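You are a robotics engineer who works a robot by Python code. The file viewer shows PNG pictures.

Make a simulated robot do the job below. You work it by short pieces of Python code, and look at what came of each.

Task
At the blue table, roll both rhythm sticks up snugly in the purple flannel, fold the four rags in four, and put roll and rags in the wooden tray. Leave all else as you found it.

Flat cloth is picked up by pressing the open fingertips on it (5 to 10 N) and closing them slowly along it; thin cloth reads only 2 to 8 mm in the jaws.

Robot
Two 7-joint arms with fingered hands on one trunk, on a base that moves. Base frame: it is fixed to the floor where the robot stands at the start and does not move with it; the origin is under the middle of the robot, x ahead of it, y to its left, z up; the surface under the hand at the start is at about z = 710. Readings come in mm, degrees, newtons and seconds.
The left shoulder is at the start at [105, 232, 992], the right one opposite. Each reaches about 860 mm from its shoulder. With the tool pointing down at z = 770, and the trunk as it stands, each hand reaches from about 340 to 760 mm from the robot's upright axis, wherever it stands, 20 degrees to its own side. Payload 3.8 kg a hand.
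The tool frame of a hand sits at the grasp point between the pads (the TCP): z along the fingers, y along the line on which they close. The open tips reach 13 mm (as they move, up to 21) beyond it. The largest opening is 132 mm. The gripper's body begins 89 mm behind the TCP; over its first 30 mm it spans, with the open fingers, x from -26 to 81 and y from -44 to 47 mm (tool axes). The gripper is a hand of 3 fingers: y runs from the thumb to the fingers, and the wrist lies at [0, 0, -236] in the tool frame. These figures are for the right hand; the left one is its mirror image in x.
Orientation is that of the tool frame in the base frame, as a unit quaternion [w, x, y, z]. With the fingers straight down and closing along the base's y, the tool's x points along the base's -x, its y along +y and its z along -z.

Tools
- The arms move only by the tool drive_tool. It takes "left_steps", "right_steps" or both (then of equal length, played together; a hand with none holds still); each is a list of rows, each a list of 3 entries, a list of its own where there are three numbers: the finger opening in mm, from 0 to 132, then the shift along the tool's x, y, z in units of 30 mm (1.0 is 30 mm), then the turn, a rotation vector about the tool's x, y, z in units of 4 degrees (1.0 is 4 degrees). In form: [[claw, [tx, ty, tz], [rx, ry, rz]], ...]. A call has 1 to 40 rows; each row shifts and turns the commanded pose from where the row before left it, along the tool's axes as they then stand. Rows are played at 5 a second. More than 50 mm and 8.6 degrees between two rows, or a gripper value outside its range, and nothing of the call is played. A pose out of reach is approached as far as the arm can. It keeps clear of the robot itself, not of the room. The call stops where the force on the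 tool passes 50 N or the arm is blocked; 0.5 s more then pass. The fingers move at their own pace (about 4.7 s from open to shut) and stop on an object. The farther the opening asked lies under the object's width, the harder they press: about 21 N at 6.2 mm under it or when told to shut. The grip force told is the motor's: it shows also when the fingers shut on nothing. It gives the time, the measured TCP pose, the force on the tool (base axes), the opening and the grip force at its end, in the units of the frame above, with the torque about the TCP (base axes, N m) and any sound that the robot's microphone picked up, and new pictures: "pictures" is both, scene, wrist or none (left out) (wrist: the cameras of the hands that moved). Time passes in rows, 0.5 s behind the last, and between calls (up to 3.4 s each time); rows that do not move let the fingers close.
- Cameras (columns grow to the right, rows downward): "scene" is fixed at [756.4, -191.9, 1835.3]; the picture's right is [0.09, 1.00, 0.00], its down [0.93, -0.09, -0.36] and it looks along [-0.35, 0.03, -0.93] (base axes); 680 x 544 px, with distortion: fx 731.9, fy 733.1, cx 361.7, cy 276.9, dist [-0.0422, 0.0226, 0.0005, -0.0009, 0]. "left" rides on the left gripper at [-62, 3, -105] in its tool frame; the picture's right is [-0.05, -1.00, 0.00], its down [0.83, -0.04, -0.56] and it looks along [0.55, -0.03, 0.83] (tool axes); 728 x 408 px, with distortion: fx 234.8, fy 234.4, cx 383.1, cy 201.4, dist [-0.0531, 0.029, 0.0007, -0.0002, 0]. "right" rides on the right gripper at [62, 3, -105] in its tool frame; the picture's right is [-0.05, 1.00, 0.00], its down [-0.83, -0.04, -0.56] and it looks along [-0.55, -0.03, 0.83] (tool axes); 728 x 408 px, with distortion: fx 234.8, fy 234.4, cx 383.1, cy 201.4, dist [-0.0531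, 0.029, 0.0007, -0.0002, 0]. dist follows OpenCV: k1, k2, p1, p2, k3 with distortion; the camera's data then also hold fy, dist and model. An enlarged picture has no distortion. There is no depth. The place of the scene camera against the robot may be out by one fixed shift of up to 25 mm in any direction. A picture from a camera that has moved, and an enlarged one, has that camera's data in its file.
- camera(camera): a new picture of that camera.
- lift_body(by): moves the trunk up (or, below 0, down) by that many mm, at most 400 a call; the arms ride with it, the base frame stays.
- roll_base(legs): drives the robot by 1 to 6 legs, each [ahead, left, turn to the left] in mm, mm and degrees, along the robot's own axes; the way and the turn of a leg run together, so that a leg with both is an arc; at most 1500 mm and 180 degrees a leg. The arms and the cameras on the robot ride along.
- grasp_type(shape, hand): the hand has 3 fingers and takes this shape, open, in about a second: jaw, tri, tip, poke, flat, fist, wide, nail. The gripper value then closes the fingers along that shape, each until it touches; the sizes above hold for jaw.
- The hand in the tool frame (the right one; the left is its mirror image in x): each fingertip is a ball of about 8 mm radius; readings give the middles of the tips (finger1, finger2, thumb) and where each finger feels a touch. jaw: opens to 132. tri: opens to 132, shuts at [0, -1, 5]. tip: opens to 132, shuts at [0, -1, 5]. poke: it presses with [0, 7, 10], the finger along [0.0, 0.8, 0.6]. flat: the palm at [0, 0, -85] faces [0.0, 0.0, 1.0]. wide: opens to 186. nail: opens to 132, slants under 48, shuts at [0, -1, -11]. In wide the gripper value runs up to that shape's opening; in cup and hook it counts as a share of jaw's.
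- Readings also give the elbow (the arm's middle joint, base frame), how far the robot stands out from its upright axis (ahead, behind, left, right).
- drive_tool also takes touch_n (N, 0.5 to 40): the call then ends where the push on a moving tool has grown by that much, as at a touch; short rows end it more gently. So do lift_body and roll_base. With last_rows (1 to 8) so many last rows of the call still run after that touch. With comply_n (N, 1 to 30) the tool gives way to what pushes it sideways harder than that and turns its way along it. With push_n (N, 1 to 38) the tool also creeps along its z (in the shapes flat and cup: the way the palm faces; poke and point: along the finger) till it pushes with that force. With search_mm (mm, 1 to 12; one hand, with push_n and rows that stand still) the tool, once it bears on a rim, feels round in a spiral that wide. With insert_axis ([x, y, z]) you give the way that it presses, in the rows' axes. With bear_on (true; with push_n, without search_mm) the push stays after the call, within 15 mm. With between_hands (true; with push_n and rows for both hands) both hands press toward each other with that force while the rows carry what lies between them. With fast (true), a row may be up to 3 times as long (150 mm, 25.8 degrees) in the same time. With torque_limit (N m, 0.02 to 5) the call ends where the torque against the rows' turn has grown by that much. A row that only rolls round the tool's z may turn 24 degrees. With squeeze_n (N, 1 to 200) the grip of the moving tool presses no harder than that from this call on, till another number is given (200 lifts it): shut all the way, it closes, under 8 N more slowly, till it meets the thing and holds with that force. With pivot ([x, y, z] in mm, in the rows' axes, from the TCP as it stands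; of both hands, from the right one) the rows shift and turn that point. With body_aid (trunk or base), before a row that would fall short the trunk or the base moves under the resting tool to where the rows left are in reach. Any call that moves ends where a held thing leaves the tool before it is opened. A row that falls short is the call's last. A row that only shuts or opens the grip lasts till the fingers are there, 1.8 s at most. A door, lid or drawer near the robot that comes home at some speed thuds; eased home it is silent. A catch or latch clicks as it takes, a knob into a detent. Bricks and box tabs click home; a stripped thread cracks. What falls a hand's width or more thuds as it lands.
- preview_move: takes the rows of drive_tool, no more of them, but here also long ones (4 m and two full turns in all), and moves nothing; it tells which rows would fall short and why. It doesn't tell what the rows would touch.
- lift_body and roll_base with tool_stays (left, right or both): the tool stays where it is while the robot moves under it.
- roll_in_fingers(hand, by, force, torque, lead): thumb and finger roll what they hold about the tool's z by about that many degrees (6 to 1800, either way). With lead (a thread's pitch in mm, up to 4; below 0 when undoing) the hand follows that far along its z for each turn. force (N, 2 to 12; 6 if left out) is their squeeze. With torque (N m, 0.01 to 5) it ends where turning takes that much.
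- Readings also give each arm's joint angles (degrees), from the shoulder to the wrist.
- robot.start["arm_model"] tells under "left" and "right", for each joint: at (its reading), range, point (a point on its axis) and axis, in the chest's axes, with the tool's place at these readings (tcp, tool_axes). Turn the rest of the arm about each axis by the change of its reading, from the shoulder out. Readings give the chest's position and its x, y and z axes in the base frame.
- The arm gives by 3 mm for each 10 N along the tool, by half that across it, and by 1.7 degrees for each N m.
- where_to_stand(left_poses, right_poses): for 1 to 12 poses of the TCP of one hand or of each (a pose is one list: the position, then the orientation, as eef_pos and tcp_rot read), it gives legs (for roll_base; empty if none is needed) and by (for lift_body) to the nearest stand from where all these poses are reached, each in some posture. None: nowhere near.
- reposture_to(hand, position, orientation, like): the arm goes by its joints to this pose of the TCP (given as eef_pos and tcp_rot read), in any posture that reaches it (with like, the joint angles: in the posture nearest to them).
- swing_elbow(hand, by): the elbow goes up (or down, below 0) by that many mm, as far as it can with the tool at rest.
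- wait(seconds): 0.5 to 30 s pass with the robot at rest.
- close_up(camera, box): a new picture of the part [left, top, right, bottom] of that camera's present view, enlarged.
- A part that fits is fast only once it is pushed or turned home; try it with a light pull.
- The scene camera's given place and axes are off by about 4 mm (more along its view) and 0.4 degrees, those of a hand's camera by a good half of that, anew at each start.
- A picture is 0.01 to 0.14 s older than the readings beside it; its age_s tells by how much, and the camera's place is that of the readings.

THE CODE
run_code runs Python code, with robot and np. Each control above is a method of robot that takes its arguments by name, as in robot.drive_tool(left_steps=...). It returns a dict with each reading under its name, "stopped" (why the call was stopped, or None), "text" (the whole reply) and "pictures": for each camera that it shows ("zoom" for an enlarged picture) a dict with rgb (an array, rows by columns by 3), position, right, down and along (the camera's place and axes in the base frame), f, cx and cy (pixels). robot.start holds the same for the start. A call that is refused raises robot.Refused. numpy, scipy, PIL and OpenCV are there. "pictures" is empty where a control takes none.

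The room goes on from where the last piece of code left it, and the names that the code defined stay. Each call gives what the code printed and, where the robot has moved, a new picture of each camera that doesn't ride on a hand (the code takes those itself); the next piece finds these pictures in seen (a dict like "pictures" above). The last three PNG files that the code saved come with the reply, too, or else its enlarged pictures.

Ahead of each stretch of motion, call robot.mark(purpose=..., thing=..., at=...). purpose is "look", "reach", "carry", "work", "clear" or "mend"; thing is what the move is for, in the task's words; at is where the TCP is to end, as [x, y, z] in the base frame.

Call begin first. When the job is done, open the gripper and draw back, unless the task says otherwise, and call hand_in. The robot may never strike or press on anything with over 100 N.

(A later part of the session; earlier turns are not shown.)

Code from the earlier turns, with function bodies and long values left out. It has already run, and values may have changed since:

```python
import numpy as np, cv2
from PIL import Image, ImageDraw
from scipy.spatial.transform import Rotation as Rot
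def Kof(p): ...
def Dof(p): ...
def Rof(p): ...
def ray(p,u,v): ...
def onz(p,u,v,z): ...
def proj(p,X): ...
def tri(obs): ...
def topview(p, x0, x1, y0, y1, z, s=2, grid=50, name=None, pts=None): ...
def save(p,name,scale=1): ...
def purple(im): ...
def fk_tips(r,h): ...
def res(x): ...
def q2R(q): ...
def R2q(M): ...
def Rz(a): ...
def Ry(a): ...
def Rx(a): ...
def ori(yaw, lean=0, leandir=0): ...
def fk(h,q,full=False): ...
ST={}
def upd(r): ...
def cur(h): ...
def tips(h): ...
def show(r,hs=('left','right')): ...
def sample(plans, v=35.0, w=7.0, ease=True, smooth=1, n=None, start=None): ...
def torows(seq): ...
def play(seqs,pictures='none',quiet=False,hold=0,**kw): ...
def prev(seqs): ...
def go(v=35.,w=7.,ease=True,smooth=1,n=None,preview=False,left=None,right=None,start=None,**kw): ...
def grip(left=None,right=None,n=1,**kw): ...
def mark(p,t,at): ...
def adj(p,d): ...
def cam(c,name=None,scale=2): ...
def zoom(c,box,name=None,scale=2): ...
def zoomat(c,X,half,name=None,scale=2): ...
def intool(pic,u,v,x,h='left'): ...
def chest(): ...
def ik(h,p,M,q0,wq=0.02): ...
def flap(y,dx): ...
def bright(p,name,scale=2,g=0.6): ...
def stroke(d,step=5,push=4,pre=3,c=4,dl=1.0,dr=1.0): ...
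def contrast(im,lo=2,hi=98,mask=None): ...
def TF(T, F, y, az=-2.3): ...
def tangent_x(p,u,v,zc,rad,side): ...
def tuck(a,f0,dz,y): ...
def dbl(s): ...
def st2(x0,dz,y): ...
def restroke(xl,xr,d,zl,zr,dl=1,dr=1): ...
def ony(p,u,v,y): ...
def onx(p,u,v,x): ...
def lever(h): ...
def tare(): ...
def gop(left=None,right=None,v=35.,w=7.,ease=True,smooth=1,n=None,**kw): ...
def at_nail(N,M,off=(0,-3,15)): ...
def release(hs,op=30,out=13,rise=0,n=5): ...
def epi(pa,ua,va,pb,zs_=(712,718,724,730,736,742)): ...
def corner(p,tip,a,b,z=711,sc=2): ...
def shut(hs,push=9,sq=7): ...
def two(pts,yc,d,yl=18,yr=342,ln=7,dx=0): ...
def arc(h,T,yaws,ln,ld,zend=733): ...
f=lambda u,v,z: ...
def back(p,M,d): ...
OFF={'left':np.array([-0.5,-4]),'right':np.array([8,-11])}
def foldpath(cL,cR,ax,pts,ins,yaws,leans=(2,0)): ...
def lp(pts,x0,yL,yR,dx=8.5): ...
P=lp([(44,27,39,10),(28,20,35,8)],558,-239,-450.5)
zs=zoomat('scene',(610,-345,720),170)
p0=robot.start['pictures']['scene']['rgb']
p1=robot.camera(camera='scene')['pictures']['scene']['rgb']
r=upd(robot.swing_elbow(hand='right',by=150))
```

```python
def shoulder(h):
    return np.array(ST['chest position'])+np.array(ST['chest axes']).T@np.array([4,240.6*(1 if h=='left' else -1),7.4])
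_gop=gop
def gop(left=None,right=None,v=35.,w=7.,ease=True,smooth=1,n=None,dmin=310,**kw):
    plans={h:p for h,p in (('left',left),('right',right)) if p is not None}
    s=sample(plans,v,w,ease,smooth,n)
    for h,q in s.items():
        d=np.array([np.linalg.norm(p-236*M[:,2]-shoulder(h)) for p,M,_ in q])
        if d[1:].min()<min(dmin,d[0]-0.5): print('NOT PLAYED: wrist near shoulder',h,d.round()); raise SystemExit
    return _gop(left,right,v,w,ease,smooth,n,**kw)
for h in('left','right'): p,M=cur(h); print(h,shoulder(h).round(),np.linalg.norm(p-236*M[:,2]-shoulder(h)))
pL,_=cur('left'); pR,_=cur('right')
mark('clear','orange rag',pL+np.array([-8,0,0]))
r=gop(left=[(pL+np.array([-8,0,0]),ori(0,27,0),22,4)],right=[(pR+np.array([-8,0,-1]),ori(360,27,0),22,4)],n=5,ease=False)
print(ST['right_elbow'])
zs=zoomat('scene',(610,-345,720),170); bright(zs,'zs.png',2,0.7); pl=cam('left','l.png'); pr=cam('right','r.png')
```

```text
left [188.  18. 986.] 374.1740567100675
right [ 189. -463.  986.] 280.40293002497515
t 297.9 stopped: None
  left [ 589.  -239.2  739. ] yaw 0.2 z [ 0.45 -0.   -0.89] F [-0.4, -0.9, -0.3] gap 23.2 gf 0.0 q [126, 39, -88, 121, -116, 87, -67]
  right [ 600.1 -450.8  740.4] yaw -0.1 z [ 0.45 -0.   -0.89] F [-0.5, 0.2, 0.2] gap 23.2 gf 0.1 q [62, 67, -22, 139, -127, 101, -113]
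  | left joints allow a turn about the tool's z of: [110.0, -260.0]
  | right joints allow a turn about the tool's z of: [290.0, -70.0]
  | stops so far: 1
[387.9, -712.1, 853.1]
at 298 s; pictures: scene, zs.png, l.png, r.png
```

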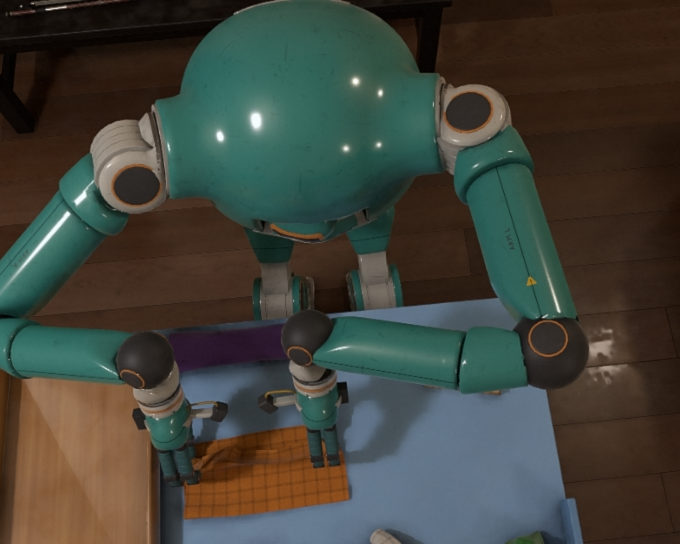

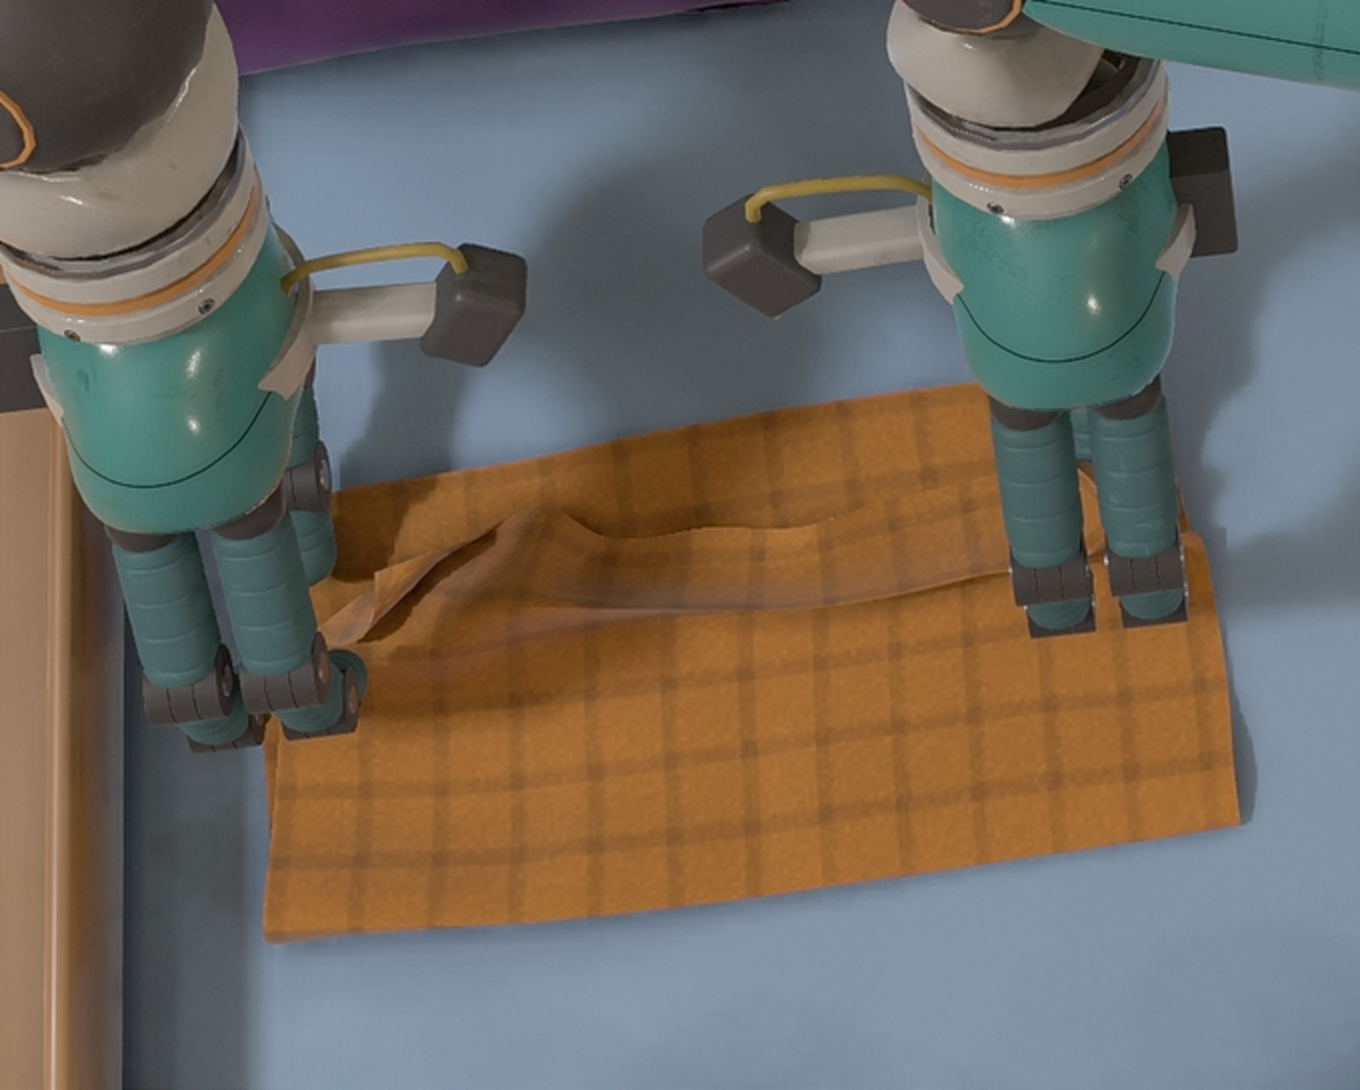

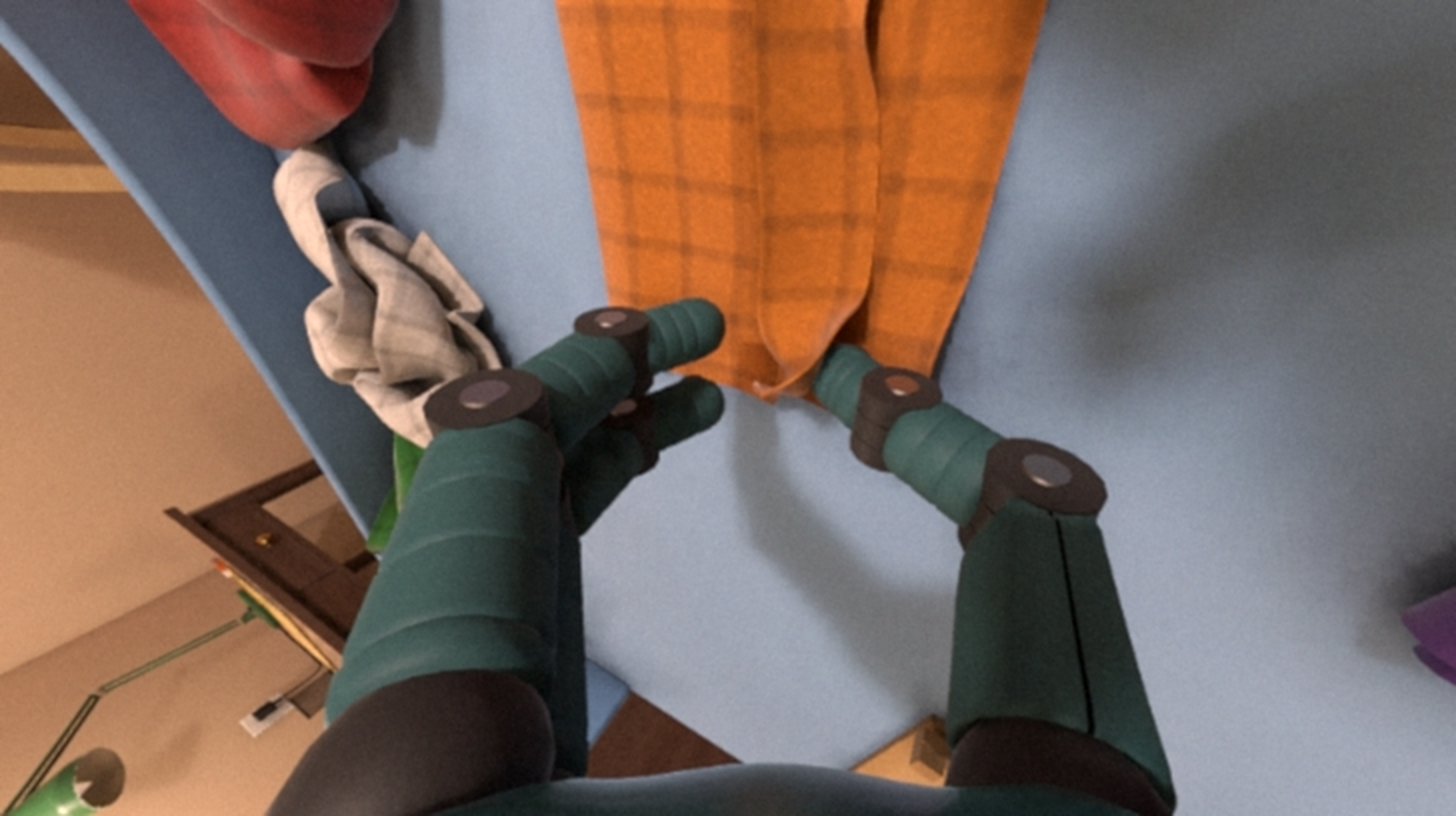

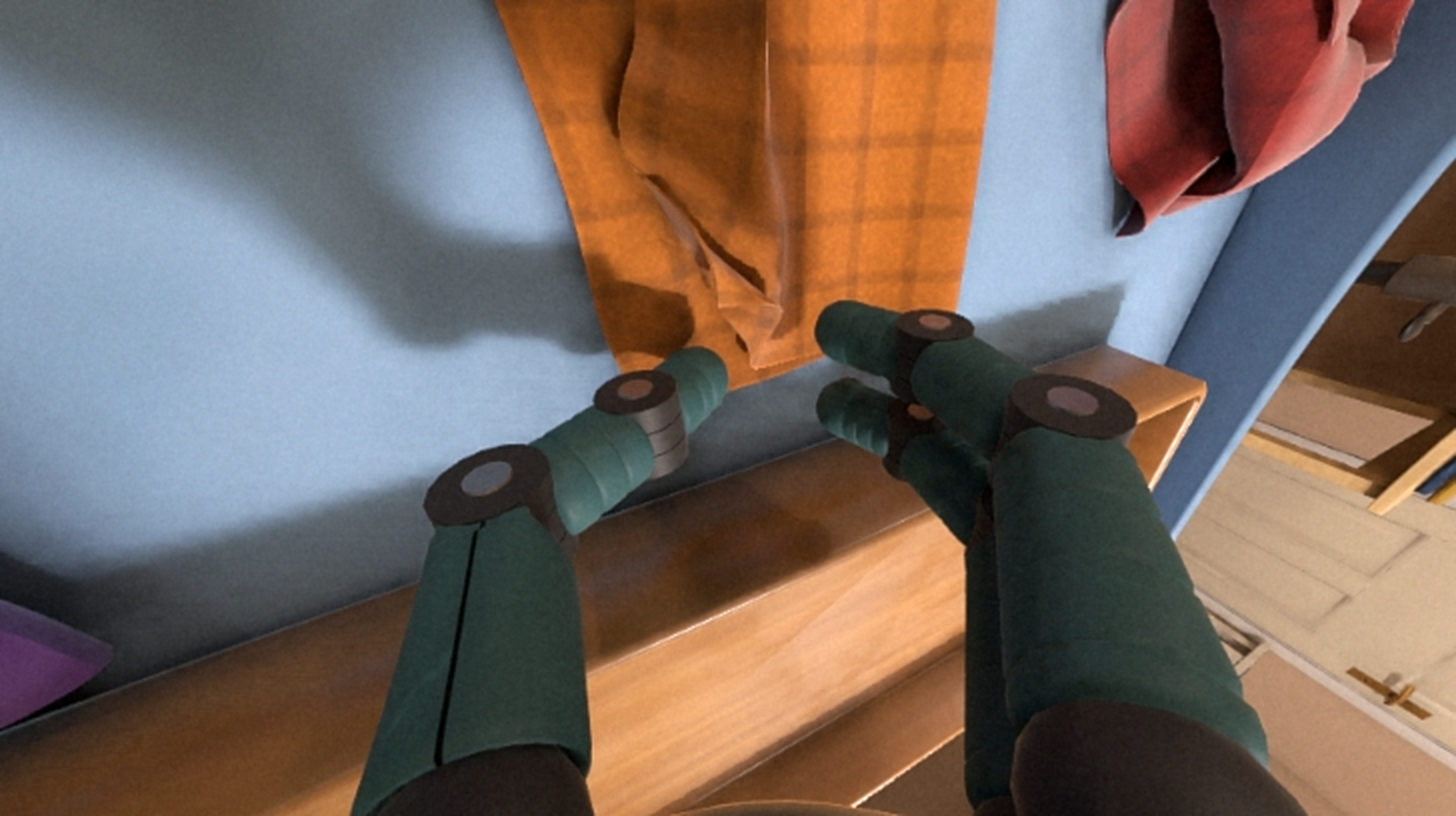

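```python
def prof(pA,A,pB,B,zs_=(712,716,720,724,728,732,736),off=(0,0)):
    # A: polyline px(2x) in pic A ; B: polyline in pic B ; find z where they meet
    for z in zs_:
        a=np.array([onz(pA,u/2,v/2,z) for u,v in A]); b=np.array([onz(pB,u/2,v/2,z) for u,v in B]); b[:,:2]-=off
        o=np.argsort(a[:,1]); print(z,[(round(q[1]),round(q[0]-np.interp(q[1],a[o,1],a[o,0]),1),round(q[0])) for q in b])
print('crest'); prof(zs,[(540,607),(700,609),(830,605),(920,590),(1005,573)],pl,[(757,20),(757,120),(760,250)],off=OFF['left'])
print('free'); prof(zs,[(620,536),(700,528),(790,526),(860,508),(920,488),(990,475)],pl,[(866,20),(877,120),(872,250)],off=OFF['left'])
print('lower'); prof(zs,[(620,445),(700,425),(800,405),(900,392),(975,384)],pl,[(1040,20),(1012,120),(978,250)],zs_=(710,),off=OFF['left'])
zl=zoom('left',[280,60,520,215]); bright(zl,'zl.png',2,0.85); zr=zoom('right',[260,40,500,205]); bright(zr,'zr.png',2,0.9)
```

```text
crest
712 [(-313, np.float64(7.4), 611), (-293, np.float64(7.1), 610), (-260, np.float64(6.9), 607)]
716 [(-312, np.float64(4.7), 609), (-293, np.float64(4.4), 608), (-261, np.float64(4.3), 605)]
720 [(-312, np.float64(2.1), 607), (-293, np.float64(1.8), 606), (-262, np.float64(1.8), 603)]
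724 [(-311, np.float64(-0.6), 604), (-293, np.float64(-0.9), 604), (-264, np.float64(-0.8), 601)]
728 [(-311, np.float64(-3.3), 602), (-293, np.float64(-3.5), 601), (-265, np.float64(-3.5), 599)]
732 [(-310, np.float64(-5.9), 600), (-293, np.float64(-6.2), 599), (-266, np.float64(-6.2), 597)]
736 [(-310, np.float64(-8.6), 598), (-294, np.float64(-8.8), 597), (-267, np.float64(-8.9), 595)]
free
712 [(-313, np.float64(2.5), 585), (-295, np.float64(-0.2), 579), (-266, np.float64(-0.3), 575)]
716 [(-312, np.float64(0.6), 583), (-295, np.float64(-2.0), 578), (-267, np.float64(-2.0), 574)]
720 [(-312, np.float64(-1.2), 582), (-295, np.float64(-3.8), 577), (-268, np.float64(-3.7), 573)]
724 [(-311, np.float64(-3.1), 581), (-295, np.float64(-5.5), 576), (-269, np.float64(-5.4), 572)]
728 [(-311, np.float64(-4.9), 580), (-295, np.float64(-7.3), 575), (-270, np.float64(-7.0), 571)]
732 [(-310, np.float64(-6.8), 578), (-295, np.float64(-9.1), 573), (-271, np.float64(-8.7), 570)]
736 [(-310, np.float64(-8.6), 577), (-295, np.float64(-10.9), 572), (-272, np.float64(-10.4), 569)]
lower
710 [(-313, np.float64(-0.9), 551), (-297, np.float64(-0.8), 551), (-270, np.float64(-1.3), 550)]
at 298 s; pictures: zl.png, zr.png
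```

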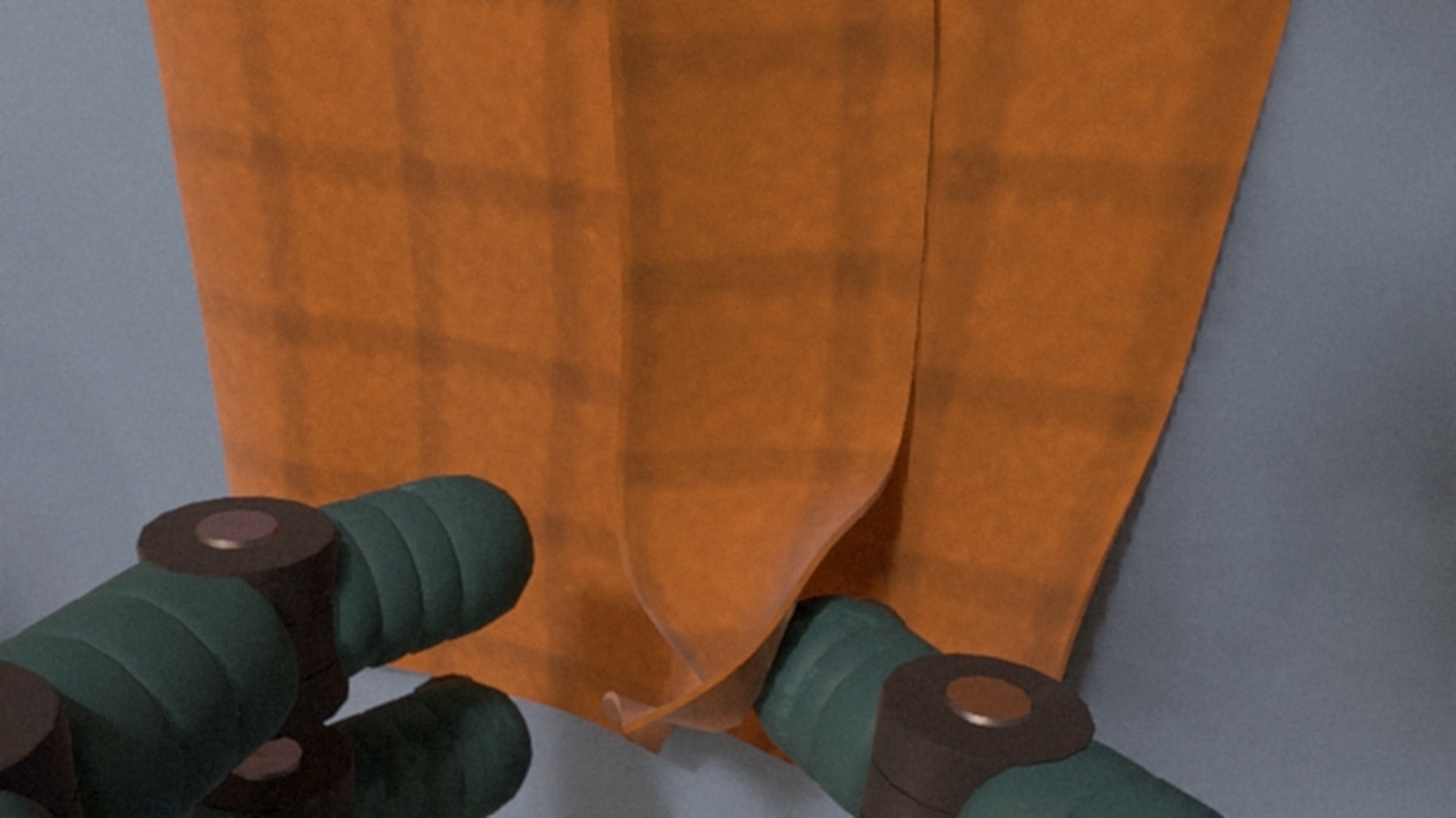

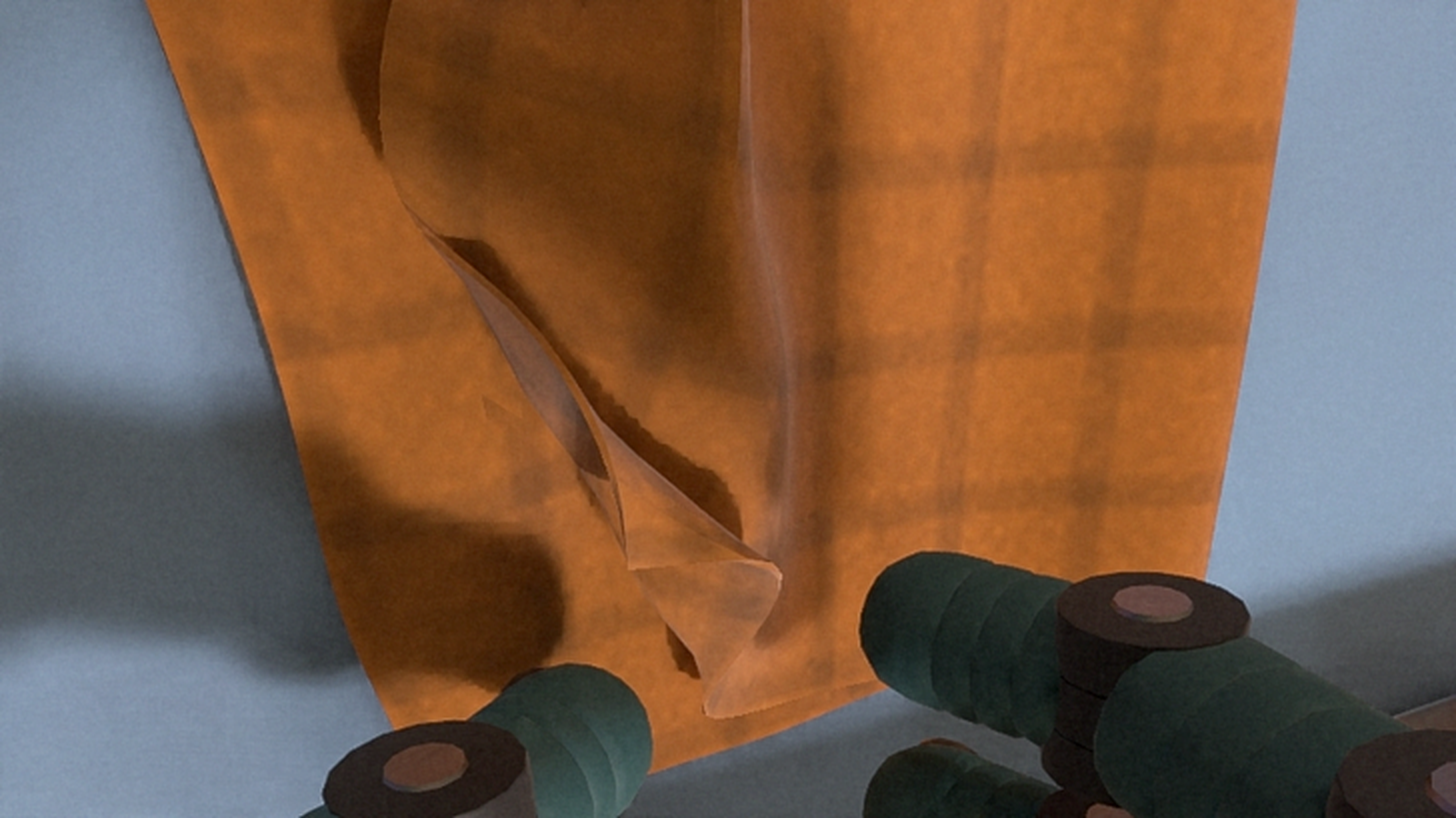

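```python
FL=onz(zs,1240/2,824/2,713); FR=onz(zs,265/2,942/2,713); FM=onz(zs,750/2,895/2,713); print(FL,FR,FM)
for u,v in ((1165,832),(340,938)): print(onz(zs,u/2,v/2,713))
tL=np.r_[onz(zs,1165/2,832/2,713)[:2]+OFF['left']+[-2,0],733]; tR=np.r_[onz(zs,345/2,938/2,713)[:2]+OFF['right']+[-2,0],734]
pL,_=cur('left'); pR,_=cur('right')
mark('reach','orange rag',tL)
r=gop(left=[(pL+[-2,3,22],ori(0,20,0),22,14),((tL[0]-15,tL[1],760),ori(0,4,0),18,25),(tL,ori(0,.4,270),17,14)],
      right=[(pR+[-2,0,22],ori(360,20,0),22,14),((tR[0]-15,tR[1],761),ori(360,4,0),18,25),(tR,ori(360,0,90),17,14)])
print(ST['right_elbow'])
zl=zoom('left',[280,100,520,235]); bright(zl,'zl.png',2,0.85); zr=zoom('right',[260,100,500,235]); bright(zr,'zr.png',2,0.9)
zs=zoomat('scene',(610,-345,720),170); bright(zs,'zs.png',2,0.7)
```

```text
[ 667.98964994 -210.04400151  713.        ] [ 670.84730913 -453.72189625  713.        ] [ 672.21165096 -333.15764625  713.        ]
[ 667.95392006 -228.90524795  713.        ]
[ 671.83179682 -435.14406576  713.        ]
t 300.0 stopped: None
  left [ 665.5 -233.2  732.6] yaw 0.0 z [-0.  0. -1.] F [-0.2, -0.6, -0.4] gap 18.2 gf 0.0 q [122, 37, -81, 84, -87, 84, -107]
  right [ 677.6 -445.3  734. ] yaw 0.2 z [ 0. -0. -1.] F [-0.1, -0.3, 0.3] gap 17.3 gf 0.1 q [92, 64, -46, 98, -100, 100, -128]
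  | left joints allow a turn about the tool's z of: [60.0, -280.0]
  | right joints allow a turn about the tool's z of: [300.0, -40.0]
  | stops so far: 1
[475.2, -660.0, 920.9]
at 300 s; pictures: scene, zl.png, zr.png, zs.png
```

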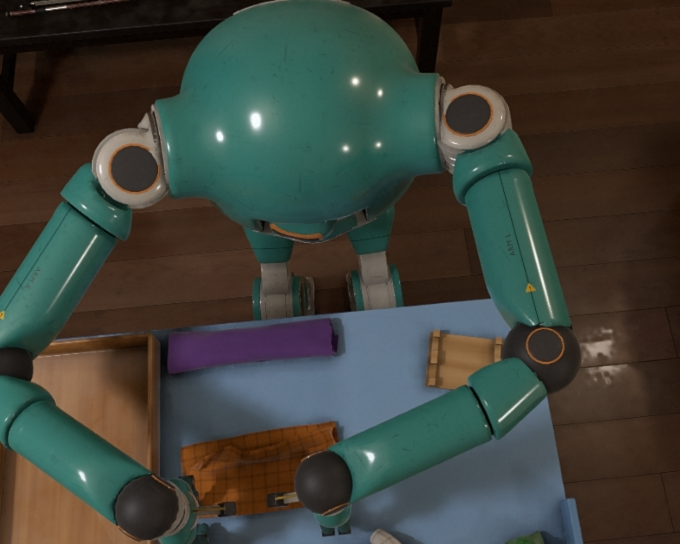

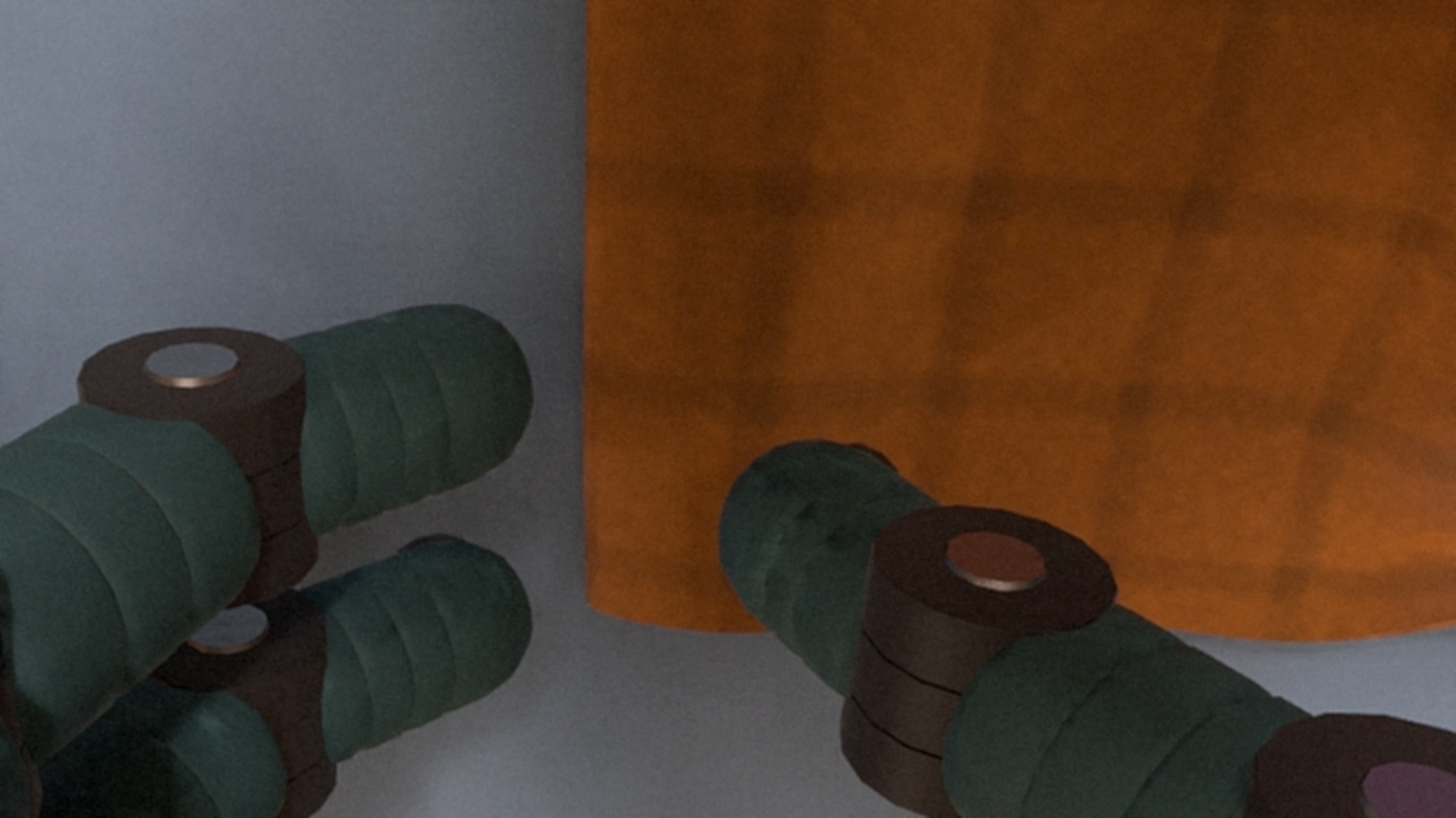

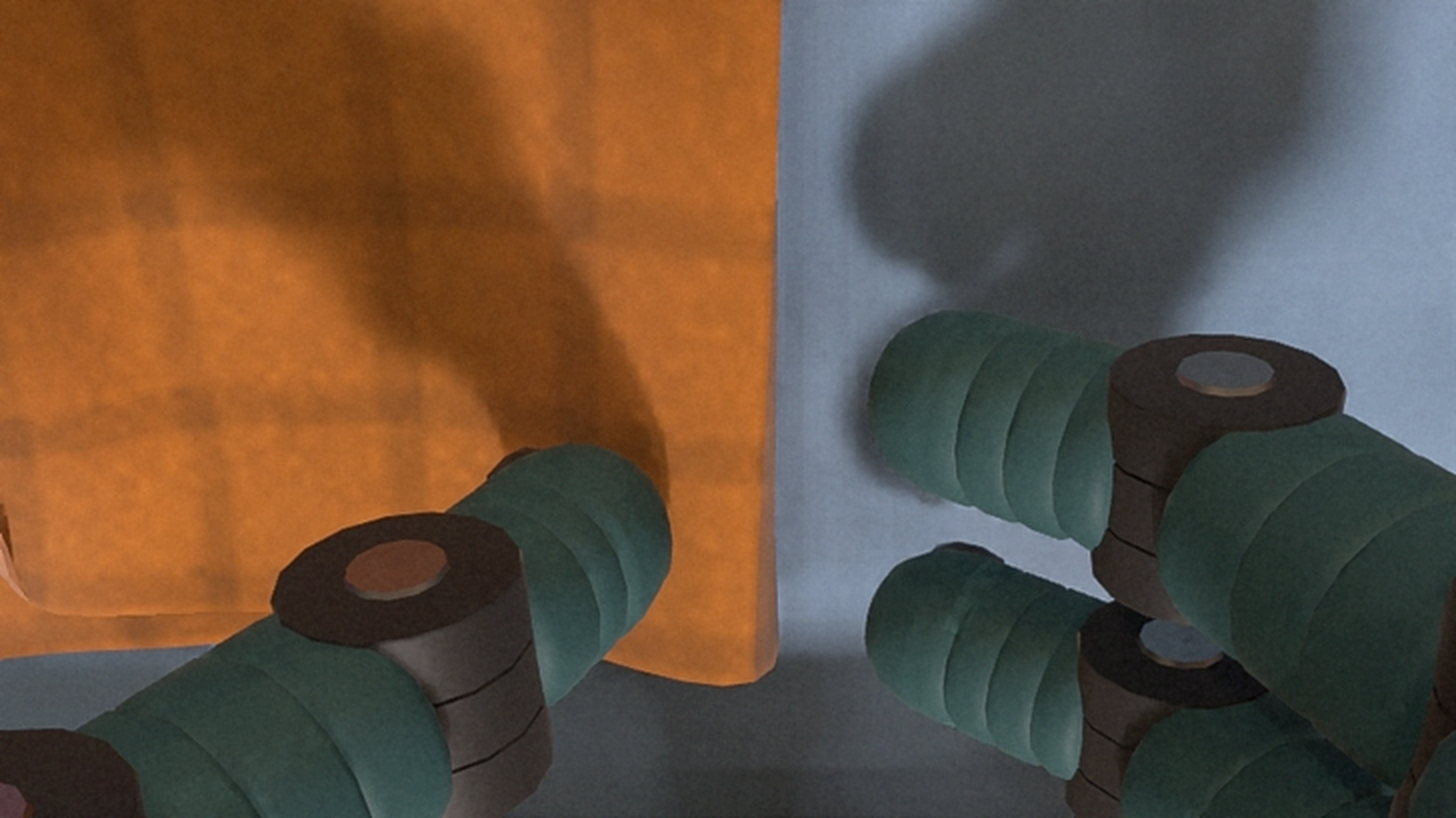

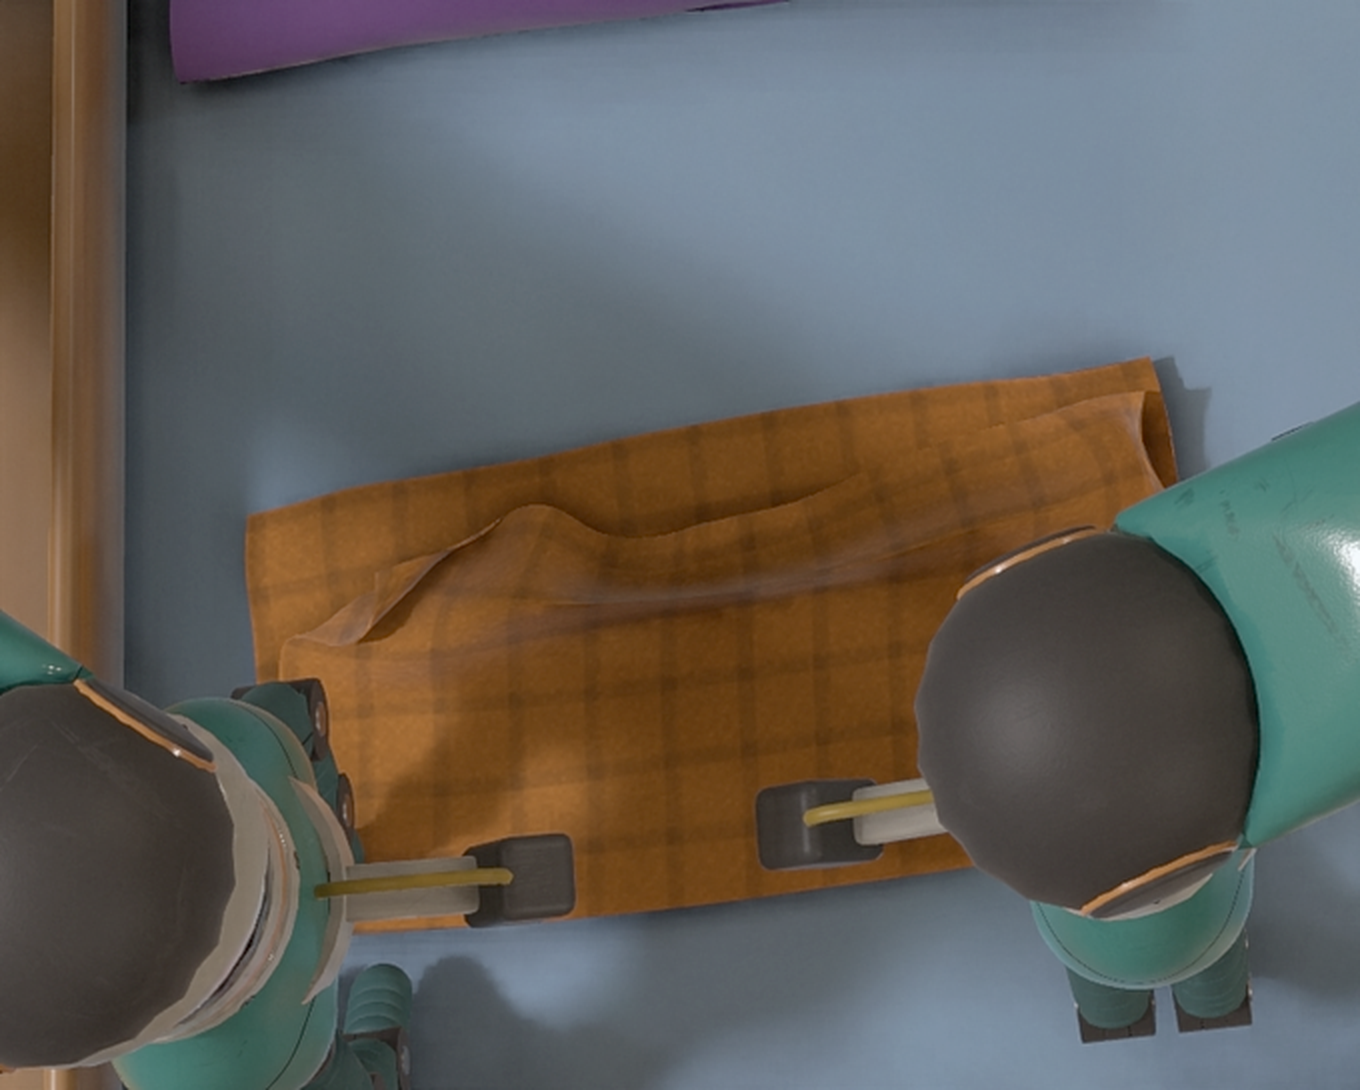

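```python
pL,ML=cur('left'); pR,MR=cur('right')
mark('reach','orange rag',(pL[0],pL[1],722))
r=gop(left=[((pL[0],pL[1],726),ML,18,7)],right=[((pR[0]-1,pR[1],727),MR,17,7)],n=1)
tare(); r=grip(left=18,right=17,n=3,push_n=6); print(lever('left'),lever('right'))
r=grip(left=0,right=0,n=2,push_n=5,squeeze_n=7)
zl=zoom('left',[280,100,520,235]); bright(zl,'zl.png',2,0.85); zr=zoom('right',[260,100,500,235]); bright(zr,'zr.png',2,0.9)
for h in('left','right'): print(tips(h).round(1))
```

```text
t 300.7 stopped: None
  left [ 666.2 -232.8  727. ] yaw 0.0 z [ 0.  0. -1.] F [-0.2, -0.6, -0.2] gap 18.7 gf 0.1 q [122, 37, -82, 84, -88, 84, -107]
  right [ 676.  -444.9  726.4] yaw 0.2 z [ 0.  0. -1.] F [-0.3, -0.1, 0.3] gap 17.3 gf 0.0 q [91, 63, -47, 98, -100, 100, -128]
  | left joints allow a turn about the tool's z of: [60.0, -280.0]
  | right joints allow a turn about the tool's z of: [300.0, -40.0]
  | stops so far: 1
t 301.8 stopped: None
  left [ 665.  -233.   723.1] yaw -0.1 z [-0. -0. -1.] F [-1.0, 0.2, 7.1] gap 17.8 gf 0.1 q [121, 37, -82, 84, -88, 84, -107]
  right [ 675.5 -444.9  724.8] yaw 0.2 z [ 0.  0. -1.] F [-0.6, -0.6, 5.4] gap 18.5 gf 0.1 q [91, 63, -47, 98, -100, 100, -128]
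  | left_mean force: [-0.84, -0.26, 3.52]
  | right_mean force: [-0.57, -0.48, 3.76]
  | left joints allow a turn about the tool's z of: [60.0, -280.0]
  | right joints allow a turn about the tool's z of: [300.0, -40.0]
  | stops so far: 1
Fz 7.1 lever y -20 x 4 Fz 5.4 lever y -20 x 4
t 304.2 stopped: None
  left [ 666.  -233.4  722.7] yaw 0.0 z [ 0. -0. -1.] F [-0.1, 0.1, 5.5] gap 0.0 gf 7.3 q [121, 37, -82, 84, -88, 84, -107]
  right [ 675.9 -444.6  726. ] yaw 0.2 z [ 0. -0. -1.] F [-0.2, -0.5, 3.6] gap 0.0 gf 6.6 q [91, 63, -47, 98, -100, 100, -128]
  | left_mean force: [0.23, -0.24, 4.5]
  | right_mean force: [-0.91, -0.56, 5.49]
  | left joints allow a turn about the tool's z of: [60.0, -280.0]
  | right joints allow a turn about the tool's z of: [300.0, -40.0]
  | stops so far: 1
[[ 667.8 -245.3  719.8]
 [ 667.2 -221.5  719. ]
 [ 660.9 -233.8  718.8]]
[[ 681.3 -433.1  719.9]
 [ 682.6 -456.5  720.1]
 [ 669.7 -445.1  722.5]]
at 304 s; pictures: scene, zl.png, zr.png
```

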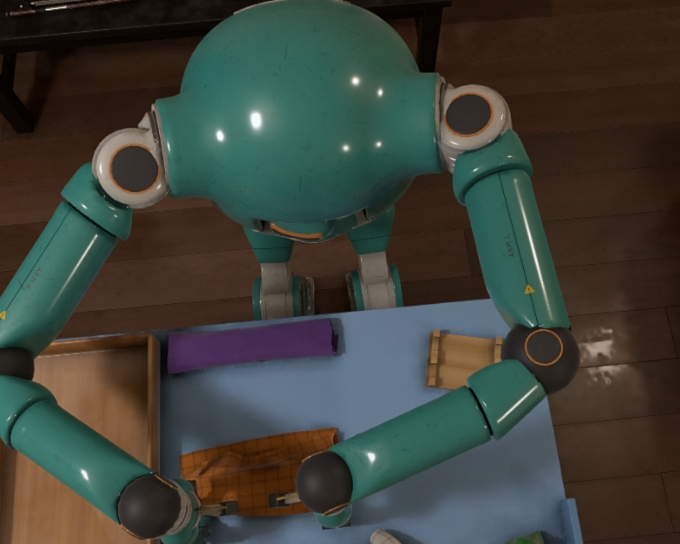

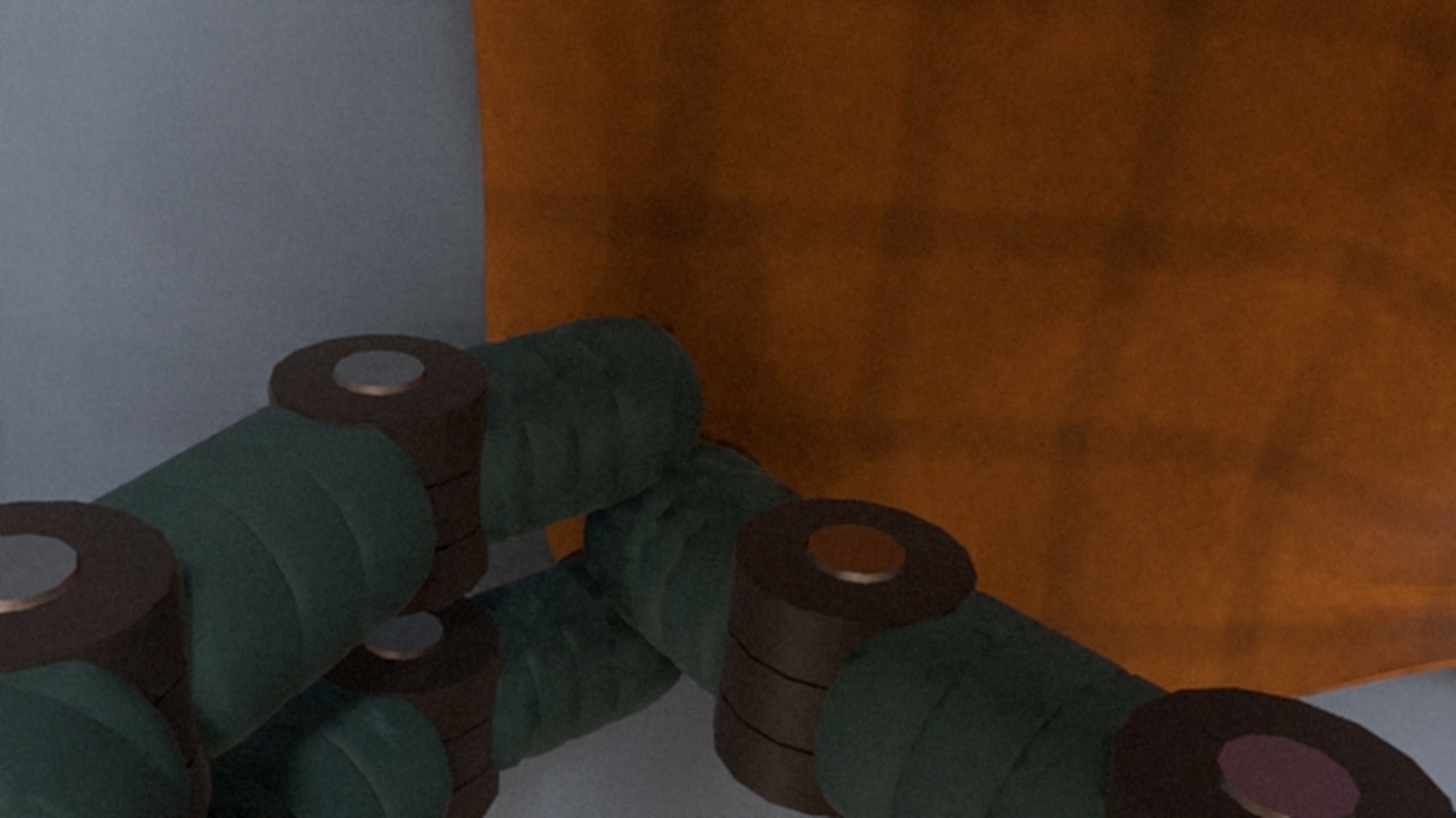

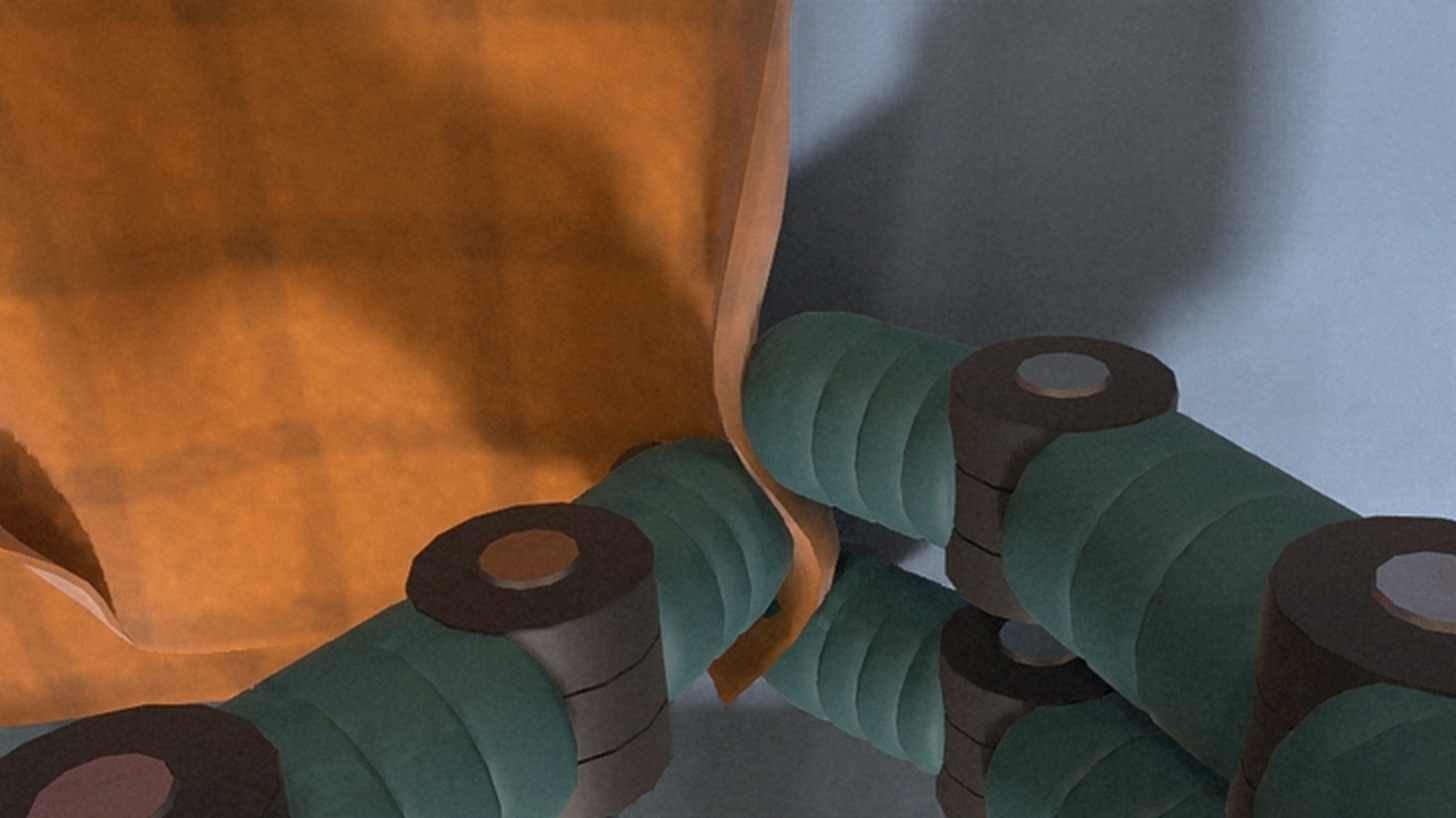

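```python
a=onz(zl,485/2,300/2,712); print(a, onz(zl,555/2,560/2,712))
pL,ML=cur('left')
M=Rot.from_rotvec([0,np.radians(5),0]).as_matrix()@ori(0,.4,270); print(M.round(2))
mark('mend','orange rag',(a[0]-3,-234,722))
r=gop(left=[((pL[0]+2,pL[1],731),ML,19,4),((a[0]-3,-234,731),M,19,6),((a[0]-3,-234,725),M,19,6)],smooth=0)
tare(); r=grip(left=19,n=3,push_n=6); print(lever('left'))
zl=zoom('left',[280,100,520,235]); bright(zl,'zl.png',2,0.75); print(tips('left').round(1))
```

```text
[ 679.50341013 -251.32368184  712.        ] [ 672.8437576  -225.33531412  712.        ]
[[-0.    1.   -0.09]
 [ 1.   -0.   -0.01]
 [-0.01 -0.09 -1.  ]]
t 305.9 stopped: None
  left [ 675.7 -234.3  723.4] yaw -0.1 z [-0.08 -0.01 -1.  ] F [0.2, -0.2, 3.3] gap 19.4 gf 0.0 q [121, 35, -80, 75, -84, 86, -114]
  | left_touch: [[-9.4, 15.7, 13.7], [13.4, 15.8, 14.5], -]
  | left joints allow a turn about the tool's z of: [50.0, -290.0]
  | stops so far: 1
  err left [-0.8 -0.3 -1.6] 0.3
t 307.0 stopped: None
  left [ 676.7 -234.3  723.2] yaw 0.1 z [-0.08 -0.01 -1.  ] F [-0.3, 0.5, 7.3] gap 18.7 gf 0.1 q [120, 35, -80, 75, -84, 86, -114]
  | left_mean force: [-0.01, 0.06, 5.5]
  | left_touch: [[-9.2, 14.5, 14.1], [13.8, 14.9, 14.7], -]
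  | right_mean force: [-0.46, -0.47, 3.92]
  | left joints allow a turn about the tool's z of: [50.0, -290.0]
  | stops so far: 1
Fz 7.3 lever y 4 x -0
[[ 693.4 -246.7  716.8]
 [ 692.  -221.8  716.2]
 [ 657.3 -235.   720.9]]
at 307 s; pictures: scene, zl.png
```

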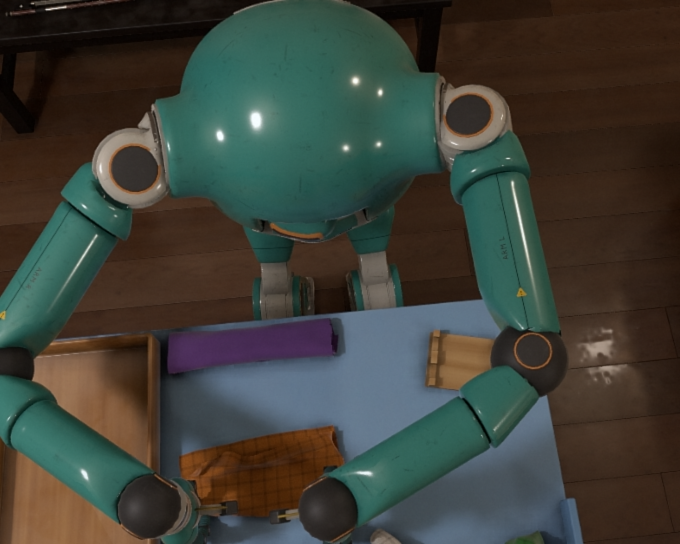

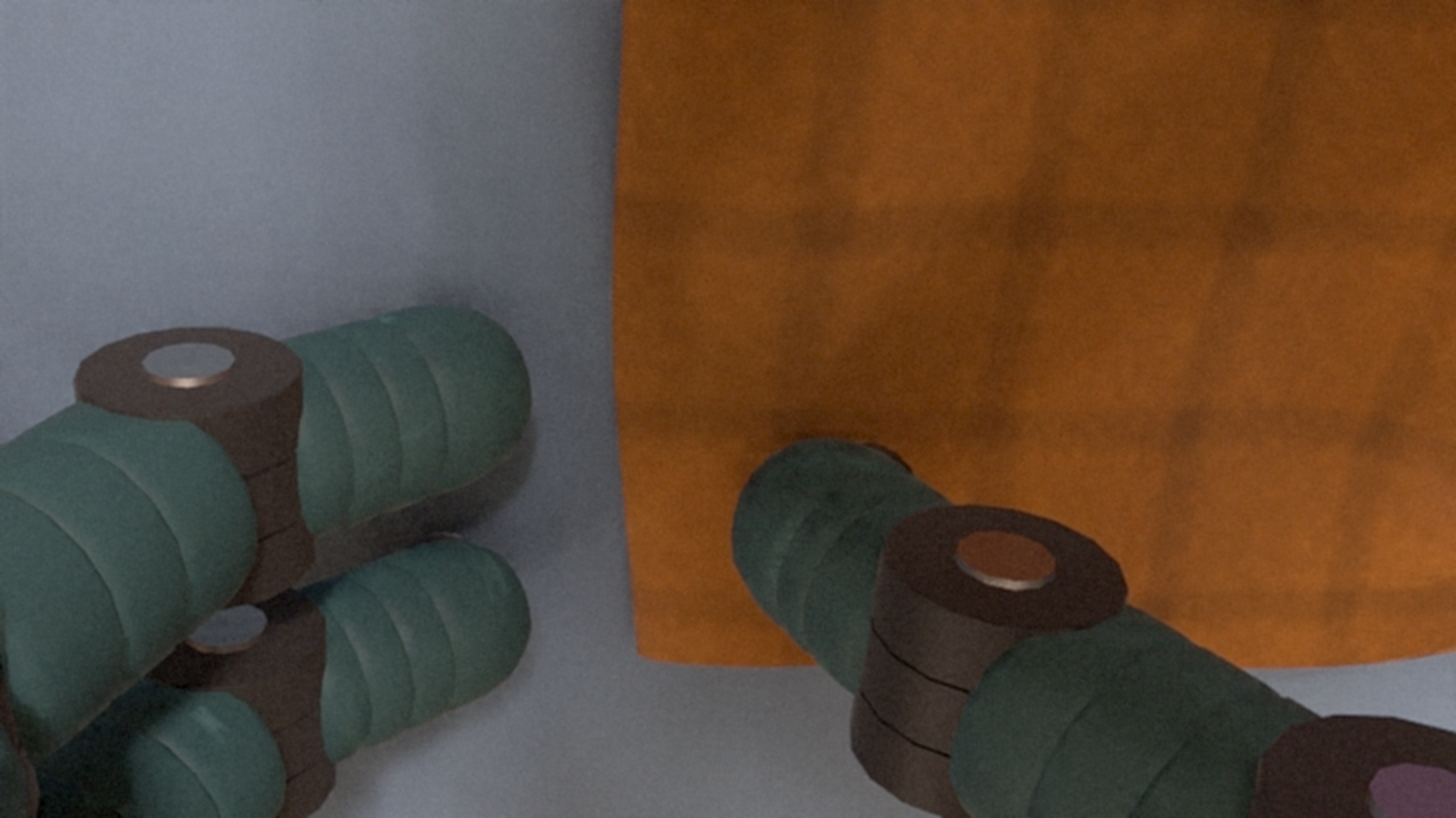

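```python
r=grip(left=0,n=2,push_n=7,squeeze_n=7)
zl=zoom('left',[280,100,520,235]); bright(zl,'zl.png',2,0.75); print(tips('left').round(1))
```

```text
t 308.5 stopped: None
  left [ 676.5 -234.4  723.3] yaw 0.0 z [-0.08 -0.01 -1.  ] F [1.2, -0.4, 7.2] gap 0.0 gf 6.8 q [120, 35, -80, 75, -84, 86, -114]
  | left_mean force: [1.47, -0.25, 7.51]
  | left_touch: [[-9.2, 4.4, 15.1], -, -]
  | right_mean force: [-0.42, -0.46, 3.91]
  | left joints allow a turn about the tool's z of: [50.0, -290.0]
  | stops so far: 1
[[ 680.8 -246.3  716.8]
 [ 678.6 -222.4  718. ]
 [ 670.6 -234.5  719.1]]
at 309 s; pictures: scene, zl.png
```

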